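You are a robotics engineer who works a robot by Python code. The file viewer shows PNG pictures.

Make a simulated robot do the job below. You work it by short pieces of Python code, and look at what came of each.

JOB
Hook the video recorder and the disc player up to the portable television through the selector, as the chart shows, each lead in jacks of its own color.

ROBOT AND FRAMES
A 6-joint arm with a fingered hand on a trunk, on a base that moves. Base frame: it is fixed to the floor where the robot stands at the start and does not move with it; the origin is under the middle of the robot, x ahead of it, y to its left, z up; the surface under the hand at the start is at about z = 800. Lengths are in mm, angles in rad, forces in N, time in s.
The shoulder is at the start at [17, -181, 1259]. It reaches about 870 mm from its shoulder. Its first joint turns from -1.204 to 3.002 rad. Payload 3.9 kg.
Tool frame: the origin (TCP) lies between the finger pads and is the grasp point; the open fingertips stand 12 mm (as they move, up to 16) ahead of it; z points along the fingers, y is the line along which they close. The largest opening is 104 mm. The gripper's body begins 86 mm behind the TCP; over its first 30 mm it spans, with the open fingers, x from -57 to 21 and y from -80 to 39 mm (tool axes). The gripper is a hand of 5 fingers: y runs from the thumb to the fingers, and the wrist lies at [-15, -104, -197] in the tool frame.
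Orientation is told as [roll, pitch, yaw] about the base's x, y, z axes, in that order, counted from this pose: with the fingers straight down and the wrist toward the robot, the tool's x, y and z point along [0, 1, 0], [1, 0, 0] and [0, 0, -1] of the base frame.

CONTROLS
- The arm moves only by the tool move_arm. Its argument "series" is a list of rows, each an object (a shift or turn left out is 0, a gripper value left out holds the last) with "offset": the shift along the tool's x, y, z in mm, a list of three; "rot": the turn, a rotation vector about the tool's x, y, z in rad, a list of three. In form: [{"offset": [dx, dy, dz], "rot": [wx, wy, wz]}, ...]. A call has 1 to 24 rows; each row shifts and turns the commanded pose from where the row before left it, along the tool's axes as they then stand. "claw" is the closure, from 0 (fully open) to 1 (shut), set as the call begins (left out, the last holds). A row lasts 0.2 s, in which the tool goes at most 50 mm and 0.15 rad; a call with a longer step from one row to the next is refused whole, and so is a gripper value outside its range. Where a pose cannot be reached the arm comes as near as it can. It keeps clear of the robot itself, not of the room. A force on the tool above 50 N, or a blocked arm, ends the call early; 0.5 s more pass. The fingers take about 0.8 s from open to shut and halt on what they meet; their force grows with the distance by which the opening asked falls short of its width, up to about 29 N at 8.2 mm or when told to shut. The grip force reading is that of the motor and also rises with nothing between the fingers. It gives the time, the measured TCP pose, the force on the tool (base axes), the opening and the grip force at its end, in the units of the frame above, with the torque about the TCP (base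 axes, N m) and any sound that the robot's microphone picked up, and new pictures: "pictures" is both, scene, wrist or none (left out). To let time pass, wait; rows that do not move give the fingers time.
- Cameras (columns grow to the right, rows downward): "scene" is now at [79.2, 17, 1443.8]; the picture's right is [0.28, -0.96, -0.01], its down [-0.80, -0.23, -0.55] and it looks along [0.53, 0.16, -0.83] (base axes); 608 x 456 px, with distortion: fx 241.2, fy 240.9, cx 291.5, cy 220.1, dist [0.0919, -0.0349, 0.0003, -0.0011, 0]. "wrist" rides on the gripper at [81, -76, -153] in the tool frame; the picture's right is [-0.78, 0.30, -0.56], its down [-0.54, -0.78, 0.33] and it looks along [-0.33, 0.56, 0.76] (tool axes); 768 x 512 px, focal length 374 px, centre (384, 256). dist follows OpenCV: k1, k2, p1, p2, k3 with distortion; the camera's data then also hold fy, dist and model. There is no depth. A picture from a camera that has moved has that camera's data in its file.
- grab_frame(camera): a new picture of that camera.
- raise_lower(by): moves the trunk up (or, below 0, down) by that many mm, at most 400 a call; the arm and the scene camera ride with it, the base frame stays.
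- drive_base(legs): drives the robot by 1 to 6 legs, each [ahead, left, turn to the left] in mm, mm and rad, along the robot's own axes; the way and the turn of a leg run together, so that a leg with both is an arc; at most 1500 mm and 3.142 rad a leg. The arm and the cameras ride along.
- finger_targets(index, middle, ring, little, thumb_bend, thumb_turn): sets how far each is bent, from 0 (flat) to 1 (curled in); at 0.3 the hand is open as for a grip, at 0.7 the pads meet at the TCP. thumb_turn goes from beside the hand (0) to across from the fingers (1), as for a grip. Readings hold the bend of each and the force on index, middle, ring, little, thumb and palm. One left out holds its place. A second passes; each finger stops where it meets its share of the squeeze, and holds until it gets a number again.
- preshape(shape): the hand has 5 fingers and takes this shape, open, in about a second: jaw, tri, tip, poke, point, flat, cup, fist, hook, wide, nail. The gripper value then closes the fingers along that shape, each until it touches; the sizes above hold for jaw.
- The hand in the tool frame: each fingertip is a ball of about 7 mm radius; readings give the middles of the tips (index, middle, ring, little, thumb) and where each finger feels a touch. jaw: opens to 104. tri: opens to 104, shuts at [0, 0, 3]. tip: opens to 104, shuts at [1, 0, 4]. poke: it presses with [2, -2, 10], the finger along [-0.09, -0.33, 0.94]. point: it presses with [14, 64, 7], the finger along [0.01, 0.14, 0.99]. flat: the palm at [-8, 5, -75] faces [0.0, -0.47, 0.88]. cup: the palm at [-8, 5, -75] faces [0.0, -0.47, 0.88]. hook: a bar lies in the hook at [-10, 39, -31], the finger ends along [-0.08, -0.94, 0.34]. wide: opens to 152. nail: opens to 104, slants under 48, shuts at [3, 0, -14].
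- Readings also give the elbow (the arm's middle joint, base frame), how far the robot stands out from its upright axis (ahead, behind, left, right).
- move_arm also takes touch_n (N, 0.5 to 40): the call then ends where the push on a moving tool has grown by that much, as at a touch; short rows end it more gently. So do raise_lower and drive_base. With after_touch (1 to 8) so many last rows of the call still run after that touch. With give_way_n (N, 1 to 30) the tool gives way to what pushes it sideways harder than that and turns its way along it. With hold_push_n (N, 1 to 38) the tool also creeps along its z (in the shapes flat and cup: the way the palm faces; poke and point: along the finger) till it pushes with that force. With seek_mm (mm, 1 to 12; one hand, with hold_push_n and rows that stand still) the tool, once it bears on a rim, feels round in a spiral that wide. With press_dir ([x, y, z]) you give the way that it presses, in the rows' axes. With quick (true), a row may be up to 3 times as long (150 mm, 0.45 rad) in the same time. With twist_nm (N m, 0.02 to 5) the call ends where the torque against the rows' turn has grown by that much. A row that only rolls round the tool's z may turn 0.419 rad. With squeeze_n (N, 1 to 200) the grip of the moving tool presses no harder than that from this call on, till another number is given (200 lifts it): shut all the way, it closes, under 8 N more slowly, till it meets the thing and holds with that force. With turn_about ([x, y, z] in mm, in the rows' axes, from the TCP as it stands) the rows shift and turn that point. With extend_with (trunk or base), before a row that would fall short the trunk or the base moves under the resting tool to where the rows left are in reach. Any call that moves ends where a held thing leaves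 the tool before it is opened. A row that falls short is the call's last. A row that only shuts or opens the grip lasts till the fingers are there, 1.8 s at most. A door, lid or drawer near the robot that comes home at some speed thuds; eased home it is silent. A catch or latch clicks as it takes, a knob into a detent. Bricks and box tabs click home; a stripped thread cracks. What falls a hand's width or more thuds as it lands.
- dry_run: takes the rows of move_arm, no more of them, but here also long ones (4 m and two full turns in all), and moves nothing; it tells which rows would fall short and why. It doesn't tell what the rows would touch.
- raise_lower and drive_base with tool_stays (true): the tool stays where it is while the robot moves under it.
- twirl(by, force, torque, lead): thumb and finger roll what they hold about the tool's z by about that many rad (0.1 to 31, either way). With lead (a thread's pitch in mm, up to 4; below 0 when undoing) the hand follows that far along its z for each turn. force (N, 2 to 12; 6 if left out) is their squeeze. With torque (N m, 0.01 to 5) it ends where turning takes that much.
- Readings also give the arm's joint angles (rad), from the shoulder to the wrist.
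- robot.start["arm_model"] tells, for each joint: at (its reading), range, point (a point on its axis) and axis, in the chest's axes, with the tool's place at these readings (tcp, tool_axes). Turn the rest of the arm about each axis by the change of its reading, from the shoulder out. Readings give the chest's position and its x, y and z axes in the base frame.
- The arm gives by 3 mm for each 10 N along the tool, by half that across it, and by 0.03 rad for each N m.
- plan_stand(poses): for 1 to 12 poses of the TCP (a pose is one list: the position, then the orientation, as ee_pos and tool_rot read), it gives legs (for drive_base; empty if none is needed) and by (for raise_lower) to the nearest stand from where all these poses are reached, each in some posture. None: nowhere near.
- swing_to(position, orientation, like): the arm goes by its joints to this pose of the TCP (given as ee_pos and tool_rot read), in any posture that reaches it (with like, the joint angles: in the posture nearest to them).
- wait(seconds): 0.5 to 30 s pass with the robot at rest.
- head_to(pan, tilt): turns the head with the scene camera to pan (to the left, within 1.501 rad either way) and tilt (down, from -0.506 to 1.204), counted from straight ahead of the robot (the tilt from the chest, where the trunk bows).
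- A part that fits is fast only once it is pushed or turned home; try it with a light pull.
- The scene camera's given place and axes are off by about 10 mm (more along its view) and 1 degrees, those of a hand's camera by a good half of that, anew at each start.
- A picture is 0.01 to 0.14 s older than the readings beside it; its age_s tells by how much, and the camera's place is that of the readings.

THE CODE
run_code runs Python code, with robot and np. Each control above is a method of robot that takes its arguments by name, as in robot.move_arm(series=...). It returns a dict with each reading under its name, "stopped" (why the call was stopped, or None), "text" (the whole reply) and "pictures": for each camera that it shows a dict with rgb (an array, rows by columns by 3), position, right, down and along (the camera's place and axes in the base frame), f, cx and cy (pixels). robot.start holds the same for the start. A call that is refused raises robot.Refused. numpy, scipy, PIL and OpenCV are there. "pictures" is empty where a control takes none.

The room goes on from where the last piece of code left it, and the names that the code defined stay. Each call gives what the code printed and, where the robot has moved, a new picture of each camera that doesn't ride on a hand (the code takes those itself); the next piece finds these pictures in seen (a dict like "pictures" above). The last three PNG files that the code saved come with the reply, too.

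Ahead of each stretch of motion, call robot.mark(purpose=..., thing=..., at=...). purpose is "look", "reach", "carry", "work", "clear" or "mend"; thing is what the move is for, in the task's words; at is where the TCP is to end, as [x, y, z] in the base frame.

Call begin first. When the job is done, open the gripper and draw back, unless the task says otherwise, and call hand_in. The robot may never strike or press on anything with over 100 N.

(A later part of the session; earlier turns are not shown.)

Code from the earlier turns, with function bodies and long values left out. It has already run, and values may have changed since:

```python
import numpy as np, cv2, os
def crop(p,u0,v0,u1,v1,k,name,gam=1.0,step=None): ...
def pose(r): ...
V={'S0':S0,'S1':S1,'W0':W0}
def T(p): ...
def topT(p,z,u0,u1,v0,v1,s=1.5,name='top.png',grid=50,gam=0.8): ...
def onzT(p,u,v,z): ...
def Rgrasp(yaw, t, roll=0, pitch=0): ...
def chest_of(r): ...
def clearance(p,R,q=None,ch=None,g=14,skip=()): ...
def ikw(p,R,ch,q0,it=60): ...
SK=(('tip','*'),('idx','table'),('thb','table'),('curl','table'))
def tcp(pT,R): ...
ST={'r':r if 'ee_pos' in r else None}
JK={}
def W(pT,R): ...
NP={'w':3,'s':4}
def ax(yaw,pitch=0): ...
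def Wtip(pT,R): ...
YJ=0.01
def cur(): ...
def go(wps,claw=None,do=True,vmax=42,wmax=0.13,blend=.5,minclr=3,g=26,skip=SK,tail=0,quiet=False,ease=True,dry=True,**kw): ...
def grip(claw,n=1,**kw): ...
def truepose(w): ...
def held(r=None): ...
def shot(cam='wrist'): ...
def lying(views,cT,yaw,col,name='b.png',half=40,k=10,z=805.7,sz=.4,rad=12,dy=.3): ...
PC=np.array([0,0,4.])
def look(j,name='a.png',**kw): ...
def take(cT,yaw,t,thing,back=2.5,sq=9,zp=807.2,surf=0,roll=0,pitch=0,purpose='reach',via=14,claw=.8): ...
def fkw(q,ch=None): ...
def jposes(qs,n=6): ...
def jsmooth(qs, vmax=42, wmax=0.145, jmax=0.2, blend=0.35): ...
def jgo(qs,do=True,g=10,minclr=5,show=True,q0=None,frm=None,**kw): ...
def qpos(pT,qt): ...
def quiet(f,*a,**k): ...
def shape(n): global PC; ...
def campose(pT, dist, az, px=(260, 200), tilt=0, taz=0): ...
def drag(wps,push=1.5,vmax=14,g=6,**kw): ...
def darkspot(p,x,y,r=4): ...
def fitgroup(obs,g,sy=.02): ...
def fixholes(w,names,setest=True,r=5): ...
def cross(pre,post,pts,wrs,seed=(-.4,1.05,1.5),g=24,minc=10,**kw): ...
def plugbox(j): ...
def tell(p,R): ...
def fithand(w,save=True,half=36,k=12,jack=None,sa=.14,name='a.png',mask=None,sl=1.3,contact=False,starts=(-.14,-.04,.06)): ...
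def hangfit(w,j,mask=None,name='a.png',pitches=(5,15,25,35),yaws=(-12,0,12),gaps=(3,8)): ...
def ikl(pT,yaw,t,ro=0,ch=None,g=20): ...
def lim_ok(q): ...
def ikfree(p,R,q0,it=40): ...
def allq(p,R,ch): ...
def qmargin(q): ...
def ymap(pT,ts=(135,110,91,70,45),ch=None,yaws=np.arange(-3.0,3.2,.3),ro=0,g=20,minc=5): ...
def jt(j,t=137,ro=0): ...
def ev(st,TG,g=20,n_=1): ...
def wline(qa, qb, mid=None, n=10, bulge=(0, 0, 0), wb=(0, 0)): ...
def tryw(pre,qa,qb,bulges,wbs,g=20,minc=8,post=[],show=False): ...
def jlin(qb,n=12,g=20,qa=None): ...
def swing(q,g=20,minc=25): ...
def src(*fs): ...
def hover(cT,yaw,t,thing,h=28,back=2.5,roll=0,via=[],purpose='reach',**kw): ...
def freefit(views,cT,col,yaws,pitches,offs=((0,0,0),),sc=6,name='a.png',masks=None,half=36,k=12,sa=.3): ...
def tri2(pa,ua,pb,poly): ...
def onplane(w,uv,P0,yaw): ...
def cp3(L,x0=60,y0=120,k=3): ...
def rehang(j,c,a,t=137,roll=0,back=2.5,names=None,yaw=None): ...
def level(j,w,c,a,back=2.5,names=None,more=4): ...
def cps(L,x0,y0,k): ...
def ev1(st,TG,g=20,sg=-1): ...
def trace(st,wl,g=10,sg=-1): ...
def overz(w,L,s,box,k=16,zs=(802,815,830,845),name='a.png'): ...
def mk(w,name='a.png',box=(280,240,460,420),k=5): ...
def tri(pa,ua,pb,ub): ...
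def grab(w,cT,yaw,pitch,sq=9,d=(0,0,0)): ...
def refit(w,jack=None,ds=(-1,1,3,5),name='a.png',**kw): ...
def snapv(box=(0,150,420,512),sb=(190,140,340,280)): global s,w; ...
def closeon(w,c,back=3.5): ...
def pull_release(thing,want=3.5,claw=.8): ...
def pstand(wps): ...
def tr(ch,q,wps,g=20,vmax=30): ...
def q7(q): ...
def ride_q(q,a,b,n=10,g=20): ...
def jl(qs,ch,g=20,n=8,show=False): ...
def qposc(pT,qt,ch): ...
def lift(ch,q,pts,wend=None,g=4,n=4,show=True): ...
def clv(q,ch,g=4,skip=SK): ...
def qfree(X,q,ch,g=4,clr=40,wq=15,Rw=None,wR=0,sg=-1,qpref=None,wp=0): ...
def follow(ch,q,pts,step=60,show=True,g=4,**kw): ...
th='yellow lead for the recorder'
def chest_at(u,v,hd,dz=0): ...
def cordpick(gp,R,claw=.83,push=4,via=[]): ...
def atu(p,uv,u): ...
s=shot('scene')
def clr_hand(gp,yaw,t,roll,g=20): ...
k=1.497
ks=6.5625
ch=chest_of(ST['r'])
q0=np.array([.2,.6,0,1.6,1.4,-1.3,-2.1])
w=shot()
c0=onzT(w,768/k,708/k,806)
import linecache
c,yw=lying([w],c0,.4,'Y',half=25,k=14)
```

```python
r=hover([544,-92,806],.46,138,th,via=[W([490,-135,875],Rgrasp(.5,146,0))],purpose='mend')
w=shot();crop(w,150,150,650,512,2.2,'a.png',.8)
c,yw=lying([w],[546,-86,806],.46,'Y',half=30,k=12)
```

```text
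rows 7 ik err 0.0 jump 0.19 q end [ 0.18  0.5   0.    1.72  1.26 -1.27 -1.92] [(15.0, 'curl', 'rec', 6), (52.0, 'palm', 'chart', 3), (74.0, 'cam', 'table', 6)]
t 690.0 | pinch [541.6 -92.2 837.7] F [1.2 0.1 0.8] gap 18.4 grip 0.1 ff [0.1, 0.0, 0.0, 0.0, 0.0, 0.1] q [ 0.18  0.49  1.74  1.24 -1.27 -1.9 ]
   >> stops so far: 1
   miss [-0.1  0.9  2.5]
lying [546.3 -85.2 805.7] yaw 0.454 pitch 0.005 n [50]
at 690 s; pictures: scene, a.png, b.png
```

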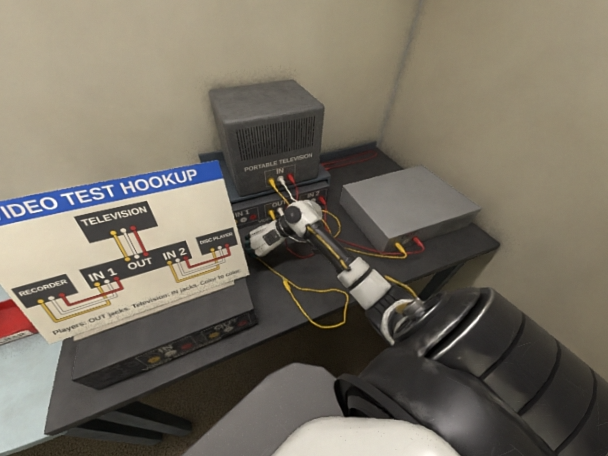

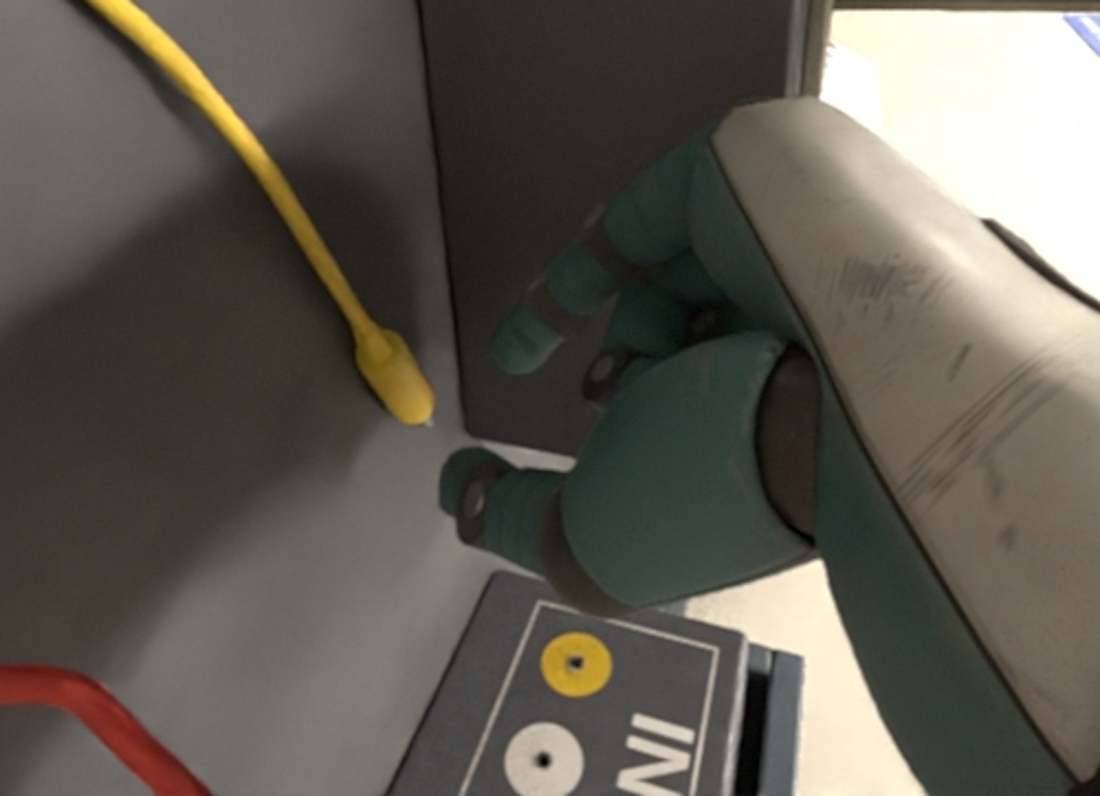

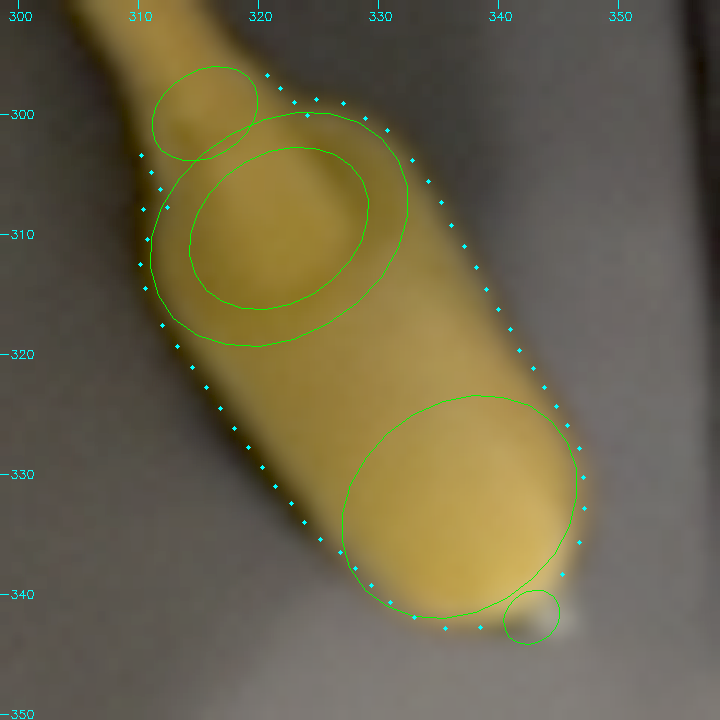

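```python
r=take(c,yw,137,th,purpose='mend',roll=1)
print(held())
Rt=Rgrasp(YJ+.06,139,33)
wps=[W([546,-88,824],Rgrasp(.38,138,8)),W([572,-84,842],Rgrasp(.2,139,24)),Wtip(JK['i1Y']+[-32,-15,1],Rgrasp(.12,139,32)),Wtip(JK['i1Y']+[-8,-1,0],Rt)]
ps=go(wps,do=False,g=12,vmax=16,wmax=.07)
```

```text
t 691.4 | pinch [544.8 -85.2 806.9] F [-0.1 -0.5  4.9] gap 19.7 grip 0.0 ff [1.7, 0.0, 0.0, 0.0, 2.2, 0.0] q [ 0.18  0.45  1.65  1.24 -1.23 -2.  ]
   >> touch: [[3.2, 19.0, 12.3], -, -, -, [2.1, -21.9, 11.5]]
   >> stops so far: 1
t 692.5 | pinch [544.  -87.3 807.7] F [-0.5  0.2  3.7] gap 6.6 grip 8.9 ff [11.0, 0.0, 0.0, 0.0, 7.2, 0.0] q [ 0.18  0.45  1.65  1.25 -1.23 -2.  ]
   >> touch: [[2.1, 8.2, 6.9], -, -, -, [1.5, -5.9, 4.0]]
   >> stops so far: 1
hand [ 0.6 -0.6  8.3] [-0.73 -0.    0.68] (3.5, 2.5)
True
rows 13 ik err 0.0 jump 0.08 q end [ 0.38  0.46  0.    1.25  1.72 -0.94 -1.94] [(5.0, 'idx', 'rec', 12), (25.0, 'curl', 'sel', 12), (31.0, 'cam', 'table', 12), (68.0, 'palm', 'chart', 0)]
every row is in reach
at 693 s; pictures: scene
```

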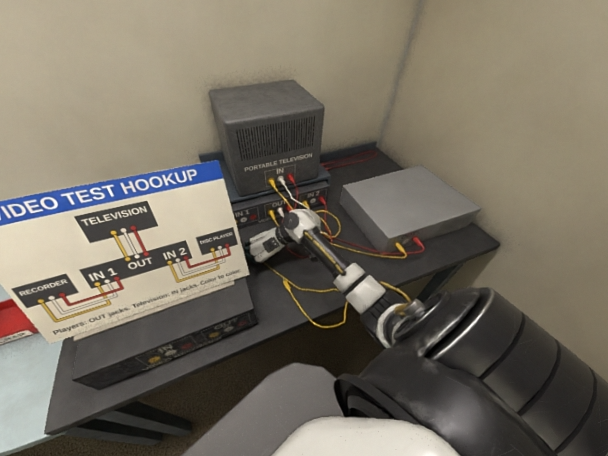

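```python
wps[-1]=Wtip(JK['i1Y']+[-9,-3,0],Rt)
robot.mark(purpose='carry',thing=th+', to selector IN 1',at=wps[-1][0].tolist())
r=go(wps,g=12,vmax=16,wmax=.07,quiet=True,tail=2);print(held())
w=look('i1Y',sl=2);crop(w,0,0,768,512,1.4,'b.png',.7)
```

```text
t 694.9 | pinch [582.4 -83.2 842.6] F [ 0.1 -0.5 -0.2] gap 0.1 grip 1.0 ff [0.1, 0.0, 0.0, 0.0, 0.0, 0.1] q [ 0.22  0.53  1.51  1.65 -0.99 -1.87]
   >> stops so far: 1
   >> stopped in row 10: the held thing left the tool; the commanded pose is now the measured one
   miss [-53.4 -17.9  -3.3]
False
fixpose {'i1W': 14, 'i1R': 21} med 0.52 tcp shift [ 0.3 -0.2  1. ] vs est [ 0.3 -0.2  1. ]
   starts [(np.float64(2.0), [-63.1, -20.8, -3.6]), (np.float64(1.8), [-63.1, -20.7, -3.5]), (np.float64(3.8), [-63.2, -15.6, -4.3])]
in hand c [ 1.9 -0.6 10.1] a [-0.709  0.08   0.701] out,ahead (5.7, 2.9) | yaw,pitch [16.  -0.9] n [0, 0, 3, 0, 4] ('tip-jack', array([-63.2, -15.6,  -4.3]))
at 695 s; pictures: scene, a.png, b.png
```

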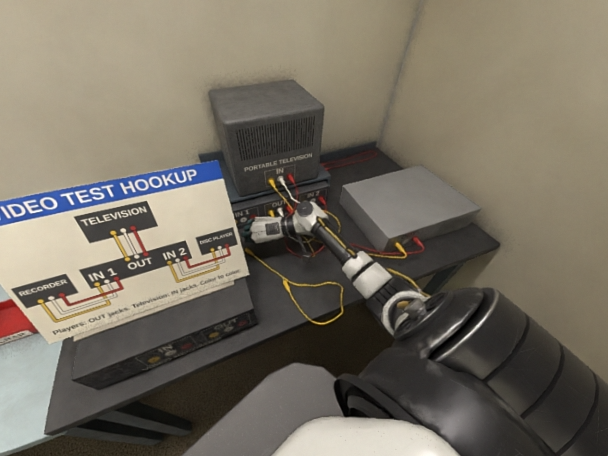

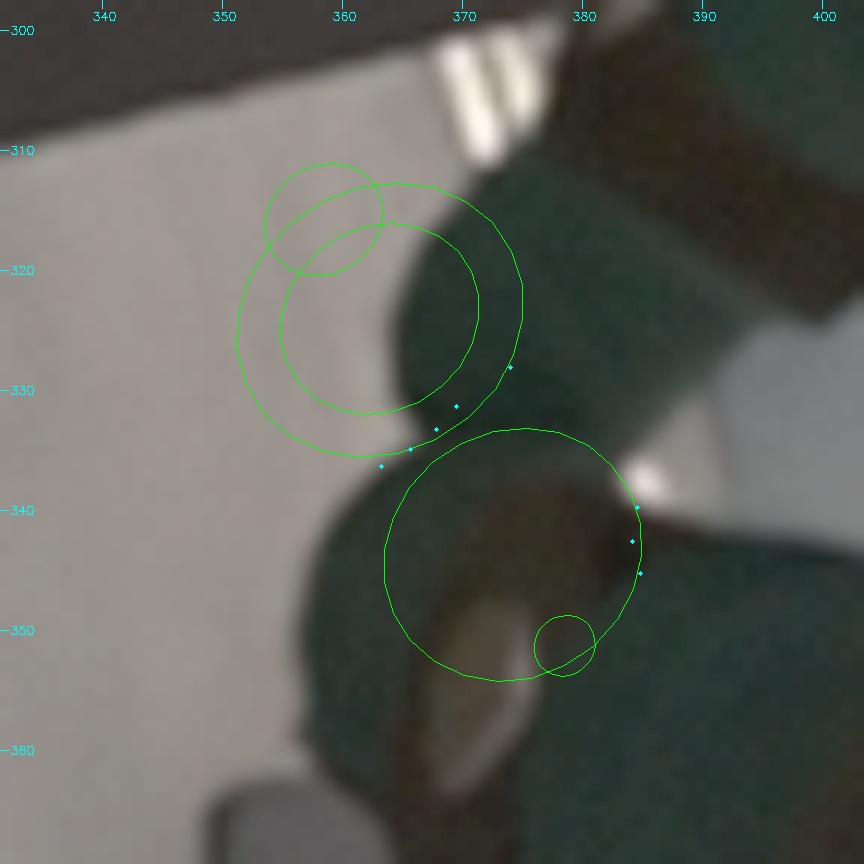

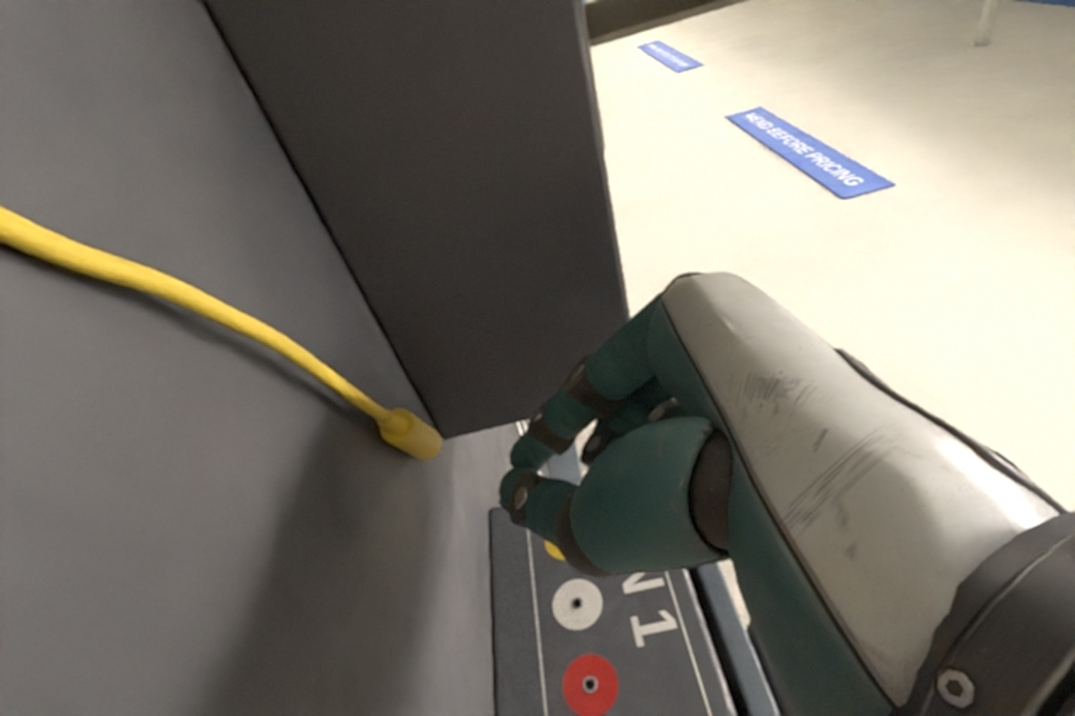

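```python
c0=onzT(w,412/1.4,434/1.4,806);print(c0)
c,yw=lying([w],c0,.4,'Y',half=30,k=12)
print([onzT(w,x/1.4,y/1.4,802).round(0) for x,y in [(370,408),(290,350),(200,305),(100,265),(10,228)]])
s=shot('scene');_=topT(s,806,200,720,-420,100,2,'a.png')
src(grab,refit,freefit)
```

```text
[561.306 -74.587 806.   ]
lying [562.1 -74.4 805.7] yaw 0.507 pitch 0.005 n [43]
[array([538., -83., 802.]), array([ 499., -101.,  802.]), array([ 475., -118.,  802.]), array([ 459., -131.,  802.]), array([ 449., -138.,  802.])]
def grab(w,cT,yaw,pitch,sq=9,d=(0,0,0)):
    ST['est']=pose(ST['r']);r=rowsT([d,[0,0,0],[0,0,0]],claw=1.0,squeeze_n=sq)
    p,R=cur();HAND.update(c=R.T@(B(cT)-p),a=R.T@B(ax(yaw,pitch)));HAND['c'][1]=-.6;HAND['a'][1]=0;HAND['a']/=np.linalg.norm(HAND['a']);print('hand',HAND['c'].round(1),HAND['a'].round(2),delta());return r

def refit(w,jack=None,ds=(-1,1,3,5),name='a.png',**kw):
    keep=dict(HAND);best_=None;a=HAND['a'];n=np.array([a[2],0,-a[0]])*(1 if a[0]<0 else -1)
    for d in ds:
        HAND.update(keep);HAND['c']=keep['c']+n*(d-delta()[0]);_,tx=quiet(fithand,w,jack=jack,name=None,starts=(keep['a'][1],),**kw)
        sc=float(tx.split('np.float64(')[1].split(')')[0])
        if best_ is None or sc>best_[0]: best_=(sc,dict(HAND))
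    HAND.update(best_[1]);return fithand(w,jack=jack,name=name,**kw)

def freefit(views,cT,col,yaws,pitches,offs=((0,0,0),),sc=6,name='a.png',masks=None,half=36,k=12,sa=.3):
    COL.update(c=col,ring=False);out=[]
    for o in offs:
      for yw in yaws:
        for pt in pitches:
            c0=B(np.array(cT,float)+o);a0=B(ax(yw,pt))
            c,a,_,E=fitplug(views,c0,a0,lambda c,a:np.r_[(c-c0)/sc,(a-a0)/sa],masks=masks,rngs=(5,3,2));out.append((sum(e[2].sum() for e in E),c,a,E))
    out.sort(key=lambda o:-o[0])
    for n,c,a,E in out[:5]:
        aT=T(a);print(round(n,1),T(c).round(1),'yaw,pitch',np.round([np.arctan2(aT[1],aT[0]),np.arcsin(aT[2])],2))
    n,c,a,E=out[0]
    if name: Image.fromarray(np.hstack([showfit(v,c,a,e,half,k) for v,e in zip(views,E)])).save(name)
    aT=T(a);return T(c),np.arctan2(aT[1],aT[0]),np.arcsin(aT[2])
at 695 s; pictures: b.png, a.png
```

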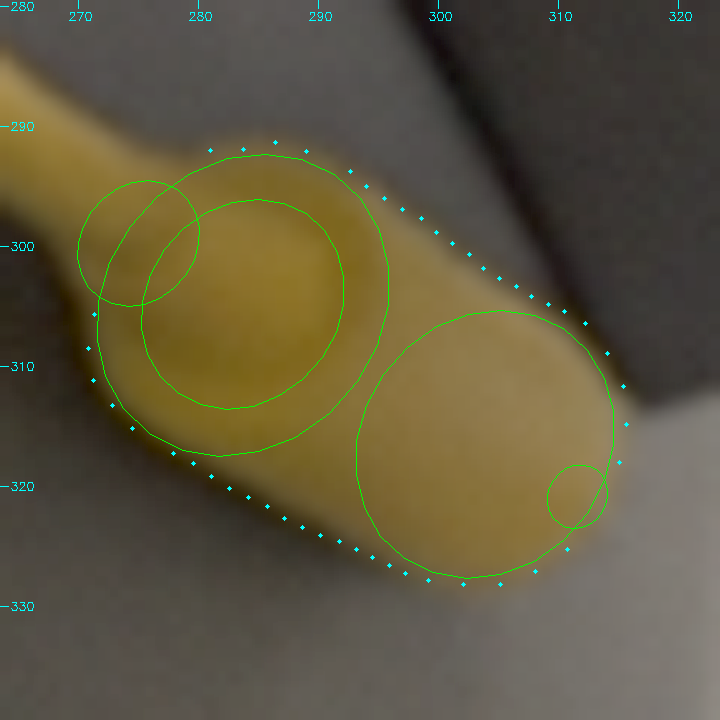

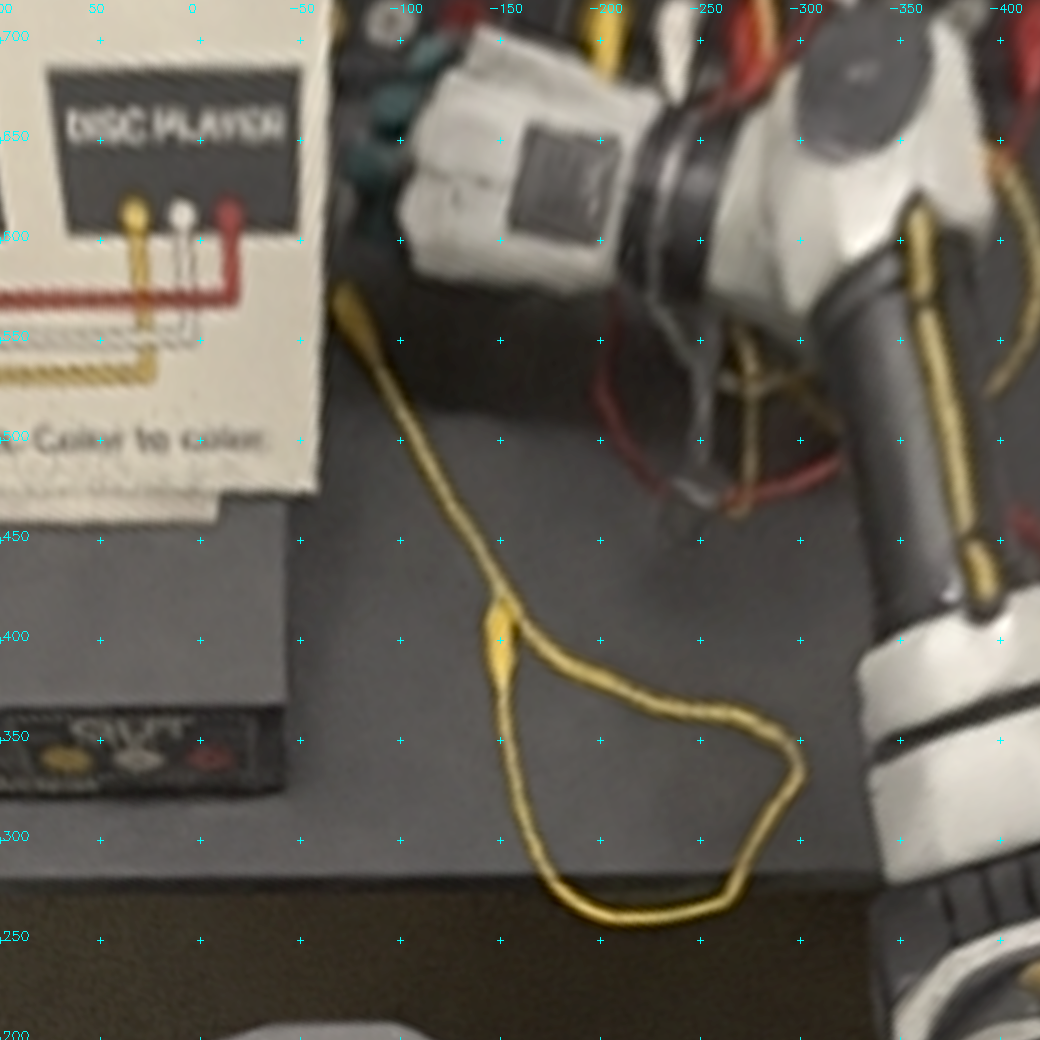

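```python
last=None
for n,p_ in V.items():
    r_=p_.get('r')
    if not r_ or n[0]!='W' or 'finger forces' not in r_: continue
    f=r_['finger forces']
    if max(f[0],f[4])>1.2 and r_['t']!=last:
        last=r_['t'];pp,RR_=pose(r_);dn=RR_.T@[0,0,-1.]
        tc=[l for l in r_['text'].split('\n') if l.startswith('touch')]
        print(n,r_['t'],r_['shape'],'z',round(T(pp+RR_@PC)[2]),'dn',dn.round(2),'gap',r_['finger_gap'],f[0],f[4],np.array(r_['fingertips'])[[0,4]].tolist(),tc[0][7:].replace('-, ','') if tc else '')
```

```text
]
W34 74.3 tip z 841 dn [0.67 0.   0.75] gap 7.8 6.0 5.8 [[1.3, 10.9, 4.0], [0.4, -11.8, 2.7]] [[0.7, 6.1, 3.5], [1.5, -6.2, 2.7]]
W35 76.0 tip z 843 dn [ 0.66 -0.    0.75] gap 9.0 13.2 13.2 [[3.3, 10.0, 3.6], [3.1, -10.8, 3.4]] [[2.9, 5.8, 4.0], [2.6, -6.1, 3.3]]
W37 88.2 tip z 807 dn [ 0.79 -0.01  0.61] gap 19.8 3.1 1.8 [[0.0, 17.7, 4.5], [-0.8, -18.0, 3.3]] [[2.5, 19.7, 13.3], [2.8, -21.0, 11.8]]
W38 93.2 tip z 842 dn [0.66 0.55 0.51] gap 4.4 5.6 5.1 [[0.6, 9.5, 4.1], [1.5, -10.8, 2.7]] [[2.3, 6.2, 4.7], [1.5, -5.9, 4.9]]
W43 106.4 nail z 798 dn [ 0.7  -0.    0.72] gap 9.7 6.1 2.8 [[4.4, 11.6, -13.7], [3.1, -13.3, -15.7]] [[4.9, 5.3, -10.1], [2.3, -7.3, -14.7]]
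W44 109.1 nail z 833 dn [0.58 0.64 0.51] gap 8.5 4.0 3.7 [[2.7, 10.0, -13.5], [3.0, -13.3, -14.4]] [[4.0, 5.4, -13.6], [1.7, -7.3, -11.4]]
W45 110.7 nail z 837 dn [0.5  0.76 0.41] gap 8.5 3.6 3.3 [[2.7, 10.0, -13.5], [4.1, -13.4, -15.8]] [[4.0, 4.5, -13.7], [2.8, -7.1, -12.8]]
W46 112.9 nail z 834 dn [0.5  0.76 0.41] gap 7.5 4.0 3.7 [[4.0, 10.2, -12.6], [4.1, -13.4, -15.8]] [[3.3, 5.0, -13.4], [4.5, -6.5, -12.1]]
W49 116.0 nail z 844 dn [0.5  0.76 0.42] gap 6.1 2.7 2.6 [[3.2, 9.7, -14.5], [2.7, -12.8, -14.6]] [[7.0, 4.2, -12.5], [7.1, -7.8, -8.4]]
W53 130.6 tip z 843 dn [0.54 0.1  0.84] gap 12.6 1.9 1.5 [[1.3, 11.3, 3.4], [-0.1, -11.9, 1.8]] [[1.8, 5.9, 4.6], [-0.1, -5.6, 3.9]]
W56 139.9 tip z 846 dn [0.63 0.18 0.76] gap 6.3 4.7 4.4 [[1.2, 11.2, 5.5], [0.3, -11.9, 2.7]] [[1.5, 5.6, 5.0], [1.2, -6.8, 3.4]]
W57 142.0 tip z 848 dn [0.63 0.18 0.76] gap 6.2 5.8 5.9 [[1.6, 9.7, 4.8], [0.3, -11.9, 2.7]] [[2.1, 5.5, 4.5], [1.7, -7.2, 4.0]]
W58 144.6 tip z 847 dn [0.63 0.18 0.76] gap 6.8 7.0 7.1 [[1.6, 9.7, 4.8], [0.1, -12.2, 3.2]] [[1.0, 5.2, 4.5], [0.2, -6.7, 3.7]]
W59 146.6 tip z 843 dn [0.63 0.18 0.76] gap 5.0 6.1 5.4 [[1.6, 9.7, 4.8], [0.1, -12.2, 3.2]] [[1.0, 5.1, 4.7], [1.8, -7.0, 3.6]]
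W60 147.7 tip z 845 dn [0.62 0.18 0.76] gap 5.0 9.5 7.3 [[1.8, 9.9, 5.1], [0.5, -11.3, 3.4]] [[2.2, 6.2, 4.7], [2.0, -6.2, 4.5]]
W62 152.9 tip z 841 dn [0.65 0.26 0.71] gap 8.6 17.2 12.5 [[1.0, 10.0, 4.0], [3.3, -12.0, 1.2]] [[0.7, 6.5, 4.7], [3.2, -6.4, 2.6]]
W63 153.6 tip z 841 dn [0.66 0.26 0.71] gap 8.5 14.3 12.5 [[1.0, 10.0, 4.0], [3.3, -12.0, 1.2]] [[1.8, 5.8, 3.6], [3.3, -5.8, 2.9]]
W66 167.4 tip z 843 dn [ 0.65 -0.    0.76] gap 4.0 4.1 4.6 [[1.2, 10.7, 5.1], [0.8, -10.2, 2.7]] [[1.7, 5.5, 5.5], [1.7, -5.1, 5.2]]
W67 169.8 tip z 847 dn [ 0.64 -0.    0.76] gap 4.4 5.7 6.0 [[1.2, 11.1, 3.9], [0.8, -10.2, 2.7]] [[1.8, 7.0, 4.6], [2.2, -5.4, 5.4]]
W68 170.7 tip z 847 dn [0.64 0.   0.76] gap 3.6 7.2 6.9 [[0.9, 11.8, 4.3], [0.8, -9.0, 3.0]] [[1.9, 6.7, 5.9], [2.1, -4.0, 5.2]]
W70 177.9 tip z 843 dn [ 0.68 -0.    0.74] gap 9.8 13.6 12.6 [[2.2, 10.9, 4.4], [2.6, -10.5, 1.8]] [[2.3, 6.9, 5.0], [3.1, -5.9, 2.7]]
W76 204.0 nail z 812 dn [0.57 0.   0.82] gap 7.8 9.2 9.6 [[3.8, 10.0, -13.1], [4.2, -12.9, -14.4]] [[1.3, 3.5, -9.3], [1.8, -8.0, -10.3]]
W81 217.3 nail z 794 dn [ 0.55 -0.    0.84] gap 2.1 11.0 10.6 [[5.2, 5.4, -14.9], [1.8, -9.8, -17.0]] [[2.4, 2.0, -16.7], [1.2, -4.0, -17.6]]
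W82 219.2 nail z 792 dn [0.54 0.   0.84] gap 1.8 12.2 10.6 [[4.8, 3.7, -15.1], [1.8, -9.8, -17.0]] [[2.8, 2.6, -15.6], [1.1, -4.7, -18.4]]
W83 222.9 nail z 794 dn [ 0.55 -0.    0.84] gap 2.2 11.4 10.5 [[4.8, 3.7, -15.1], [1.8, -9.8, -17.0]] [[2.7, 2.3, -16.2], [1.2, -4.1, -18.2]]
W84 225.6 nail z 794 dn [0.54 0.   0.84] gap 2.2 11.1 10.1 [[4.8, 3.7, -15.1], [1.8, -9.8, -17.0]] [[2.5, 1.9, -16.5], [0.7, -4.3, -18.8]]
W85 230.7 nail z 798 dn [0.61 0.   0.79] gap 0.4 5.4 5.7 [[3.9, 4.8, -14.5], [2.0, -8.8, -15.5]] [[1.5, 1.4, -15.9], [-0.1, -4.1, -17.5]]
W89 242.0 tip z 847 dn [0.64 0.14 0.76] gap 7.0 3.8 3.6 [[0.4, 12.6, 4.8], [1.1, -9.9, 2.7]] [[2.3, 7.2, 5.1], [1.1, -5.5, 4.8]]
W90 244.6 tip z 845 dn [0.64 0.14 0.76] gap 6.3 5.9 5.5 [[0.8, 10.8, 4.0], [1.1, -9.9, 2.7]] [[3.2, 6.6, 5.2], [0.6, -5.3, 4.7]]
W91 245.7 tip z 846 dn [0.64 0.14 0.76] gap 7.6 6.8 5.4 [[0.8, 10.8, 4.0], [-0.1, -9.6, 2.2]] [[1.6, 6.2, 4.3], [2.4, -4.9, 4.9]]
W93 252.2 tip z 842 dn [0.67 0.19 0.72] gap 7.3 13.4 13.0 [[2.9, 11.2, 4.1], [2.5, -9.6, 2.8]] [[2.7, 7.3, 4.2], [2.2, -4.6, 3.3]]
W96 266.4 tip z 809 dn [ 0.63 -0.    0.78] gap 12.7 9.0 8.4 [[0.9, 11.9, 2.4], [0.5, -9.0, 1.6]] [[0.8, 7.7, 4.4], [1.1, -3.9, 3.2]]
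W97 269.4 tip z 809 dn [ 0.63 -0.    0.78] gap 10.9 11.6 12.0 [[0.4, 10.8, 2.5], [0.7, -8.5, 1.8]] [[1.8, 7.7, 4.2], [1.3, -3.8, 3.5]]
W98 273.8 tip z 842 dn [ 0.64 -0.01  0.76] gap 11.5 2.8 2.5 [[1.2, 10.9, 4.2], [0.7, -9.4, 1.8]] [[2.4, 6.7, 4.2], [1.2, -4.6, 5.4]]
W102 283.5 tip z 842 dn [ 0.67 -0.    0.74] gap 10.2 8.6 7.4 [[2.1, 10.1, 3.6], [0.6, -12.4, 1.0]] [[1.5, 5.9, 3.9], [1.4, -5.9, 2.5]]
W103 285.6 tip z 844 dn [ 0.67 -0.    0.74] gap 8.4 12.0 11.4 [[2.1, 10.1, 3.6], [2.4, -10.9, 3.6]] [[1.3, 5.7, 4.4], [3.5, -6.2, 2.5]]
W109 303.7 tip z 846 dn [ 0.64 -0.    0.77] gap 6.9 3.2 3.6 [[0.9, 10.2, 4.2], [0.2, -12.5, 3.3]] [[1.8, 4.4, 5.5], [2.4, -5.7, 3.6]]
W112 311.5 tip z 818 dn [0.29 0.   0.96] gap 20.0 2.9 0.0 [[0.6, 17.1, 3.9], [-0.6, -16.6, 1.8]] [[1.0, 18.6, 12.3], -]
W121 333.2 tip z 844 dn [0.66 0.   0.75] gap 12.1 2.2 2.2 [[1.3, 11.9, 3.2], [0.2, -11.6, 3.9]] [[1.9, 7.4, 3.9], [1.0, -5.2, 4.0]]
W122 336.3 tip z 844 dn [ 0.66 -0.    0.75] gap 9.1 3.2 2.8 [[0.8, 9.2, 2.2], [0.1, -8.5, 2.0]] [[3.6, 5.1, 6.2], [1.6, -3.7, 6.1]]
W124 342.2 tip z 841 dn [ 0.68 -0.    0.73] gap 7.9 8.5 8.4 [[0.8, 9.6, 3.4], [0.0, -11.0, 3.0]] [[1.0, 7.2, 3.1], [-0.2, -5.7, 2.1]]
W125 344.7 tip z 841 dn [0.68 0.   0.74] gap 7.6 13.0 13.3 [[2.0, 11.3, 4.2], [3.0, -9.7, 2.6]] [[1.6, 6.9, 4.0], [1.9, -4.6, 2.0]]
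W148 421.5 tip z 927 dn [0.71 0.   0.71] gap 3.5 9.3 9.3 [[2.1, 10.7, 5.3], [-1.8, -10.5, 3.3]] [[1.4, 5.6, 4.7], [-0.3, -6.1, 4.2]]
W149 424.0 tip z 956 dn [ 0.72 -0.    0.7 ] gap 3.5 9.2 9.5 [[2.1, 10.7, 5.3], [-1.8, -10.5, 3.3]] [[2.6, 6.2, 4.4], [0.4, -6.1, 3.3]]
W150 425.9 tip z 959 dn [0.66 0.   0.75] gap 3.5 9.2 9.3 [[2.1, 10.7, 5.3], [-1.8, -10.5, 3.3]] [[2.1, 6.1, 4.6], [0.4, -5.5, 3.8]]
W151 427.7 tip z 958 dn [0.66 0.   0.75] gap 3.5 9.3 9.9 [[2.1, 10.7, 5.3], [0.5, -10.7, 3.5]] [[1.7, 6.1, 5.3], [-0.4, -5.3, 3.8]]
W152 429.1 tip z 960 dn [0.65 0.   0.76] gap 3.4 14.2 13.6 [[0.7, 8.9, 4.4], [0.6, -10.5, 3.8]] [[1.4, 4.9, 5.2], [1.1, -7.9, 4.4]]
W171 516.0 tip z 884 dn [0.67 0.   0.74] gap 1.1 5.4 5.6 [[0.4, 10.9, 4.8], [0.3, -12.0, 3.9]] [[1.2, 6.2, 5.0], [0.6, -5.9, 5.5]]
W172 519.6 tip z 962 dn [ 0.66 -0.    0.75] gap 2.2 5.2 5.0 [[0.4, 10.9, 4.8], [0.4, -11.6, 3.8]] [[1.7, 5.6, 5.3], [0.9, -6.2, 6.5]]
W173 522.2 tip z 962 dn [ 0.66 -0.    0.76] gap 2.0 7.2 5.8 [[0.8, 11.2, 5.4], [-0.1, -11.1, 3.0]] [[0.6, 5.9, 5.9], [1.3, -5.8, 4.2]]
W175 527.8 tip z 955 dn [ 0.66 -0.    0.75] gap 8.5 7.8 7.4 [[0.2, 9.7, 3.5], [-0.8, -11.3, 1.0]] [[0.0, 5.2, 3.7], [0.1, -7.1, 2.2]]
W176 529.7 tip z 957 dn [ 0.65 -0.    0.76] gap 9.2 14.1 12.3 [[1.6, 8.5, 3.8], [1.1, -11.5, 1.6]] [[1.9, 5.1, 4.0], [2.1, -6.7, 1.7]]
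W191 573.8 tip z 963 dn [ 0.66 -0.    0.75] gap 6.5 4.1 4.2 [[1.3, 9.8, 4.8], [1.0, -11.8, 2.9]] [[2.8, 4.3, 6.9], [1.3, -7.0, 4.0]]
W192 576.5 tip z 962 dn [ 0.66 -0.    0.75] gap 6.4 6.0 5.7 [[1.1, 10.9, 3.6], [0.7, -11.8, 2.2]] [[2.0, 4.4, 4.5], [2.1, -7.8, 4.3]]
W194 581.3 tip z 954 dn [0.65 0.   0.76] gap 11.2 6.8 6.5 [[1.5, 9.8, 2.9], [-0.1, -12.5, 2.4]] [[1.3, 4.9, 1.3], [0.3, -6.0, 1.4]]
W195 583.8 tip z 955 dn [0.65 0.   0.76] gap 10.3 11.9 9.9 [[2.3, 8.7, 2.8], [1.9, -11.1, 2.1]] [[0.5, 5.3, 2.7], [1.0, -6.0, 1.3]]
W204 611.4 tip z 810 dn [ 0.53 -0.01  0.85] gap 0.0 4.3 0.1 [[1.2, 8.9, 5.4], [-0.5, -9.7, 2.7]] [[3.0, 12.9, 12.6], -]
W219 668.2 tip z 845 dn [ 0.53 -0.57  0.63] gap 3.7 4.4 4.5 [[1.1, 12.7, 5.0], [0.4, -10.1, 2.3]] [[1.9, 6.9, 6.3], [1.1, -5.3, 5.2]]
W220 669.1 tip z 845 dn [ 0.53 -0.57  0.63] gap 3.7 4.3 4.5 [[1.1, 12.7, 5.0], [0.4, -10.1, 2.3]] [[2.2, 7.0, 6.0], [0.7, -5.0, 5.0]]
W221 671.0 tip z 845 dn [ 0.53 -0.57  0.63] gap 3.7 6.0 6.5 [[1.0, 10.6, 5.3], [-0.5, -10.3, 3.0]] [[1.3, 5.9, 5.8], [1.1, -4.8, 4.6]]
at 695 s; pictures: none, as the robot has not moved
```

```python
for n,p_ in V.items():
    r_=p_.get('r')
    if not r_ or n[0]!='W' or 'finger forces' not in r_: continue
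    pp,RR_=truepose(p_) if 'dv' in p_ else pose(r_);pc=T(pp+RR_@PC)
    j_=min(JK,key=lambda j:np.linalg.norm(JK[j]-pc))
    d=JK[j_]-pc
    if np.linalg.norm(d)<34: print(n,r_['t'],j_,'dv' in p_,d.round(1),'F',T(r_['force']).round(1),'ff',r_['finger forces'][0],r_['finger forces'][4],'gap',r_['finger_gap'],'SNAP' if 'snap' in r_['text'] else '')
```

```text
W8 21.1 oR False [20.9 -2.  -6.5] F [0.3 1.3 4.1] ff 0.0 0.0 gap 3.9 
W9 21.1 oR True [22.2 -1.2 -7.3] F [0.3 1.3 4.1] ff 0.0 0.0 gap 3.9 
W10 24.3 oR True [24.4 -0.2  7.2] F [-0.9  0.8 -0.9] ff 0.1 0.0 gap 21.6 
W11 27.3 oR True [21.1  2.   6.3] F [-1.9  1.  -1.4] ff 12.5 0.0 gap 3.7 
W12 28.8 oR True [21.2  1.7  3.5] F [ 0.3 -0.5 -0.2] ff 0.0 0.0 gap 22.0 
W13 30.8 oR True [20.9 -0.6  2. ] F [-0.3  1.1  0.5] ff 7.3 6.5 gap 7.1 
W14 33.7 oR True [19.5 -1.5  0. ] F [-5.5  0.5 -0.4] ff 11.3 10.2 gap 6.8 
W15 35.7 oR True [13.3 -1.   0.9] F [-9.7  0.  -0.4] ff 11.8 10.4 gap 9.0 
W16 37.3 oR True [14.9 -1.3 -0. ] F [ 3.4  1.  -1.9] ff 9.9 9.4 gap 9.0 
W24 55.4 oY True [26.8 -1.  -2.6] F [-1.3  0.   0.4] ff 4.4 4.8 gap 7.4 
W25 57.0 oY True [24.3 -3.   0.2] F [-5.8  0.7  0.4] ff 10.5 9.8 gap 5.9 
W26 60.1 oY True [25.6  1.   4.1] F [-0.7  0.7 -1. ] ff 0.1 0.0 gap 17.7 
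W27 62.0 oY True [24.   0.8  0.8] F [-0.1 -0.3 -0.9] ff 6.5 6.4 gap 8.5 
W28 64.9 oY True [17.2 -2.8  3.9] F [-10.4   0.3  -0.3] ff 13.5 12.3 gap 8.1 
W29 65.6 oY True [17.2 -1.5  1.7] F [-11.1   0.8  -1.5] ff 12.5 11.6 gap 7.4 
W30 66.7 oY True [14.5 -2.4  1.1] F [-9.3  0.1 -2. ] ff 11.9 11.7 gap 7.2 
W31 67.5 oY True [12.6 -1.  -0.8] F [-11.3   0.6  -2.4] ff 13.2 12.2 gap 6.7 
W32 68.1 oY True [12.  -1.8 -0.5] F [-12.8   0.1  -1.9] ff 13.2 12.4 gap 6.6 
W33 72.4 oR True [21.8  0.6 -3.5] F [-0.5 -0.6 -0.7] ff 0.0 0.1 gap 22.9 
W34 74.3 oR True [20.7 -0.5 -0.3] F [0.6 0.8 1.6] ff 6.0 5.8 gap 7.8 
W35 76.0 oR True [13.1 -0.5 -2. ] F [-12.2  -0.3   1.6] ff 13.2 13.2 gap 9.0 SNAP
W44 109.1 i2R True [24.   5.2  7.7] F [ 0.5  0.4 -0.5] ff 4.0 3.7 gap 8.5 
W45 110.7 i2R True [15.6  0.7  4.3] F [-0.4 -0.9  0.1] ff 3.6 3.3 gap 8.5 
W46 112.9 i2R True [ 7.6 -4.7  8. ] F [-0.5  0.9 -0.4] ff 4.0 3.7 gap 7.5 
W47 112.9 i2R True [ 7.5 -4.8  8. ] F [-0.5  0.9 -0.4] ff 4.0 3.7 gap 7.5 
W48 112.9 i2R True [ 7.5 -4.8  8. ] F [-0.5  0.9 -0.4] ff 4.0 3.7 gap 7.5 
W49 116.0 i2R True [10.  -5.6 -2.2] F [ 0.6  0.6 -0.1] ff 2.7 2.6 gap 6.1 
W50 117.4 i2R True [ 1.3 -8.5 -0.1] F [ 0.3 -0.5  0.2] ff 0.0 0.0 gap 0.6 
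W51 117.4 i2R False [ 1.4 -8.4 -0.5] F [ 0.3 -0.5  0.2] ff 0.0 0.0 gap 0.6 
W54 132.9 i2R True [20.1 -0.6 -4. ] F [-0.2  0.4 -0.4] ff 0.0 0.0 gap 2.2 
W57 142.0 i2R True [27.7  0.7 -6.5] F [-1.5  1.  -0.5] ff 5.8 5.9 gap 6.2 
W58 144.6 i2R True [28.2 -1.9 -5.2] F [-1.4  0.8  0.3] ff 7.0 7.1 gap 6.8 
W59 146.6 i2R True [23.8 -3.9 -1.3] F [-1.2  1.2  0.2] ff 6.1 5.4 gap 5.0 
W60 147.7 i2R True [19.4 -1.7 -3.6] F [-2.3  2.1 -0.2] ff 9.5 7.3 gap 5.0 
W61 149.5 i2R True [22.2 -1.2  1.6] F [-0.3  1.1 -0.1] ff 0.0 0.0 gap 20.9 
W62 152.9 i2R True [13.  -0.9  0.6] F [-17.1   4.9   1.8] ff 17.2 12.5 gap 8.6 
W63 153.6 i2R True [ 9.1 -0.7 -0.2] F [-10.3   2.5  -0.6] ff 14.3 12.5 gap 8.5 SNAP
W64 155.8 i2R True [14.6 -1.2  1.4] F [0.  0.5 0.5] ff 0.0 0.1 gap 24.2 
W67 169.8 i2Y True [24.  -1.5 -5.7] F [-0.4 -0.4  0.4] ff 5.7 6.0 gap 4.4 
W68 170.7 i2Y True [23.1  0.3 -4.8] F [-2.1  0.1  0.7] ff 7.2 6.9 gap 3.6 
W69 172.8 i2Y True [21.7 -3.6  2.7] F [1.  0.  0.3] ff 0.1 0.0 gap 20.0 
W70 177.9 i2Y True [13.3 -0.4 -1.7] F [-10.6   0.6   0.3] ff 13.6 12.6 gap 9.8 SNAP
W71 180.5 i2Y True [17.8 -1.2 -0.7] F [ 0.1  1.3 -0.2] ff 0.1 0.0 gap 21.1 
W90 244.6 dR False [22.9 -2.6 -4.1] F [-1.1 -0.   0.5] ff 5.9 5.5 gap 6.3 
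W91 245.7 dR False [20.  -0.3 -5.2] F [-1.5  0.6  0. ] ff 6.8 5.4 gap 7.6 
W92 247.9 dR True [21.6 -1.6 -1.4] F [ 0.2  0.5 -0.6] ff 0.0 0.0 gap 18.0 
W93 252.2 dR True [14.5 -1.   0.2] F [-9.6  0.6  0.4] ff 13.4 13.0 gap 7.3 SNAP
W94 254.5 dR True [19.1 -0.8  0.2] F [ 0.1 -0.3 -0.1] ff 0.0 0.1 gap 22.6 
W100 276.5 dY True [20.3 -3.3 -6.1] F [ 1.2 -0.4  1. ] ff 0.0 0.0 gap 0.0 
W101 279.5 dY True [24.6 -4.2  7.8] F [ 0.4 -0.1 -0.7] ff 0.0 0.0 gap 20.3 
W102 283.5 dY True [22.  -0.6 -1.3] F [-2.1  1.4 -0.8] ff 8.6 7.4 gap 10.2 
W103 285.6 dY True [12.4 -2.2 -2.4] F [-8.5  1.5 -0.5] ff 12.0 11.4 gap 8.4 SNAP
W104 288.1 dY True [17.5 -0.9 -2. ] F [-0.4  0.1  0.5] ff 0.1 0.0 gap 20.3 
W122 336.3 oW True [19.4 -0.8 -2.2] F [-2.9  0.1  2.2] ff 3.2 2.8 gap 9.1 
W123 338.3 oW True [24.4 -0.2  4.5] F [-0.6  0.1  0.8] ff 1.0 0.7 gap 21.6 
W124 342.2 oW True [23.9 -2.2  0.2] F [ 0.9  0.6 -0.5] ff 8.5 8.4 gap 7.9 
W125 344.7 oW True [12.1 -1.3  1.3] F [-9.4 -0.6  0. ] ff 13.0 13.3 gap 7.6 SNAP
W151 427.7 tvY True [27.3  0.2  0.1] F [-2.3  0.3 -0.9] ff 9.3 9.9 gap 3.5 
W152 429.1 tvY True [16.6 -2.6 -2.6] F [-7.7  0.3  0.4] ff 14.2 13.6 gap 3.4 SNAP
W173 522.2 tvR True [22.9 -0.2 -4.7] F [-2.3  0.5  0.4] ff 7.2 5.8 gap 2.0 
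W174 523.9 tvR True [24.2 -1.8  0.7] F [-0.8  0.6  0. ] ff 0.0 0.0 gap 22.4 
W175 527.8 tvR True [24.1 -0.9  1.1] F [ 2.1 -0.1 -0.3] ff 7.8 7.4 gap 8.5 
W176 529.7 tvR True [14.3 -1.4  0.5] F [-8.3  1.2 -0.3] ff 14.1 12.3 gap 9.2 SNAP
W192 576.5 tvW True [25.1 -2.9 -4.2] F [-1.8  0.2  0.1] ff 6.0 5.7 gap 6.4 
W193 578.2 tvW True [21.5 -2.8  0.5] F [-0.3 -0.8  1.4] ff 1.2 0.0 gap 19.6 
W194 581.3 tvW True [23.1 -1.   2.7] F [ 1.3  0.3 -0.5] ff 6.8 6.5 gap 11.2 
W195 583.8 tvW True [13.9 -2.   2.8] F [-7.3  1.  -0.1] ff 11.9 9.9 gap 10.3 SNAP
W219 668.2 i1Y True [31.8 11.1 -4.5] F [-0.3 -0.2 -1.3] ff 4.4 4.5 gap 3.7 
W220 669.1 i1Y True [33.3  4.7 -3.4] F [ 0.9  0.6 -0.8] ff 4.3 4.5 gap 3.7 
W221 671.0 i1Y True [23.3  3.  -3.1] F [-1.6 -0.7 -0.3] ff 6.0 6.5 gap 3.7 
W222 672.9 i1Y True [23.2 -1.2  0.9] F [-0.3 -0.   0.2] ff 0.0 0.0 gap 16.4 
W223 672.9 i1Y True [23.3 -1.2  0.9] F [-0.3 -0.   0.2] ff 0.0 0.0 gap 16.4
at 695 s; pictures: none, as the robot has not moved
```

```python
c=np.array([562.1,-74.4,805.7]);yw=.507;ch=chest_of(ST['r'])
for t in (131,137,143):
  for dy in (0,.1,.2,.3):
    gp=c-3.5*ax(yw);gp[2]=807.3;p,R=W(gp,Rgrasp(yw+dy,t,1));q,e=ikw(p,R,ch,q0,it=150);print(t,dy,round(e,1),q[[0,1,3,4,5,6]].round(2),[x for x in clearance(p,R,q,ch,18,SK) if x[1:]!=('tip','table')][:3])
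# recorder side from two hand pictures
wa=V['W%d'%(NP['w']-2)]
print([onzT(wa,150+x/2.2,150+y/2.2,799.5).round(1) for x,y in [(466,432),(445,250),(420,20)]],[onzT(w,x/1.4,y/1.4,799.5).round(1) for x,y in [(444,438),(350,275),(208,5)]])
print(tri(wa,(150+466/2.2,150+432/2.2),w,(444/1.4,438/1.4)))
```

```text
131 0 0.0 [ 0.21  0.45  1.56  1.34 -1.2  -2.17] [(1.0, 'curl', 'rec'), (23.0, 'cam', 'table'), (78.0, 'palm', 'chart')]
131 0.1 0.0 [ 0.27  0.45  1.48  1.39 -1.29 -2.27] [(4.0, 'curl', 'rec'), (23.0, 'cam', 'table'), (82.0, 'palm', 'chart')]
131 0.2 0.0 [ 0.33  0.45  1.39  1.42 -1.4  -2.37] [(8.0, 'curl', 'rec'), (23.0, 'cam', 'table'), (86.0, 'palm', 'chart')]
131 0.3 0.0 [ 0.4   0.45  1.29  1.43 -1.5  -2.46] [(11.0, 'curl', 'rec'), (23.0, 'cam', 'table'), (78.0, 'flange', 'p_oY')]
137 0 0.0 [ 0.26  0.42  1.54  1.26 -1.3  -2.07] [(-0.0, 'curl', 'rec'), (42.0, 'cam', 'table'), (79.0, 'palm', 'chart')]
137 0.1 0.0 [ 0.32  0.43  1.46  1.3  -1.38 -2.17] [(3.0, 'curl', 'rec'), (42.0, 'cam', 'table'), (82.0, 'palm', 'chart')]
137 0.2 0.0 [ 0.38  0.43  1.38  1.33 -1.48 -2.27] [(6.0, 'curl', 'rec'), (42.0, 'cam', 'table'), (86.0, 'flange', 'p_oY')]
137 0.3 0.0 [ 0.45  0.42  1.28  1.34 -1.57 -2.37] [(9.0, 'curl', 'rec'), (42.0, 'cam', 'table'), (72.0, 'wrist', 'p_tvW')]
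143 0 0.0 [ 0.32  0.39  1.5   1.19 -1.4  -1.99] [(-2.0, 'curl', 'rec'), (52.0, 'palm', 'table'), (81.0, 'palm', 'chart')]
143 0.1 0.0 [ 0.38  0.4   1.43  1.22 -1.48 -2.09] [(1.0, 'curl', 'rec'), (52.0, 'palm', 'table'), (83.0, 'palm', 'chart')]
143 0.2 0.0 [ 0.43  0.39  1.34  1.24 -1.56 -2.19] [(4.0, 'curl', 'rec'), (52.0, 'palm', 'table'), (77.0, 'wrist', 'p_tvY')]
143 0.3 0.0 [ 0.5   0.38  1.25  1.24 -1.65 -2.29] [(7.0, 'curl', 'rec'), (52.0, 'palm', 'table'), (62.0, 'wrist', 'p_tvW')]
[array([602.7, -37.4, 799.5]), array([533.4, -38.5, 799.5]), array([465.3, -38.8, 799.5])] [array([607.4, -33.2, 799.5]), array([512.3, -39.6, 799.5]), array([430.5, -37.4, 799.5])]
tri gap 0.2
[591.554 -49.742 805.936]
at 695 s; pictures: none, as the robot has not moved
```

```python
ST['est']=pose(ST['r'])
r=hover([560,-83,806],yw+.15,135,th,purpose='mend',h=24,vmax=20,wmax=.11)
w1=shot();crop(w1,150,150,650,512,2.2,'a.png',.8)
c,yw=lying([w1],c,yw,'Y',half=30,k=12)
```

```text
rows 8 ik err 0.0 jump 0.07 q end [ 0.31  0.48  0.    1.51  1.37 -1.41 -2.19] [(12.0, 'curl', 'rec', 2), (41.0, 'cam', 'table', 0), (78.0, 'curl', 'sel', 0), (78.0, 'palm', 'chart', 7)]
t 697.1 | pinch [558.1 -84.6 829.9] F [-0.2 -0.4  0.1] gap 22.8 grip 0.0 ff [0.1, 0.0, 0.1, 0.0, 0.0, 0.1] q [ 0.31  0.48  1.52  1.36 -1.41 -2.18]
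   >> stops so far: 1
lying [562.2 -73.1 806.1] yaw 0.455 pitch 0.037 n [51]
at 697 s; pictures: scene, a.png, b.png
```

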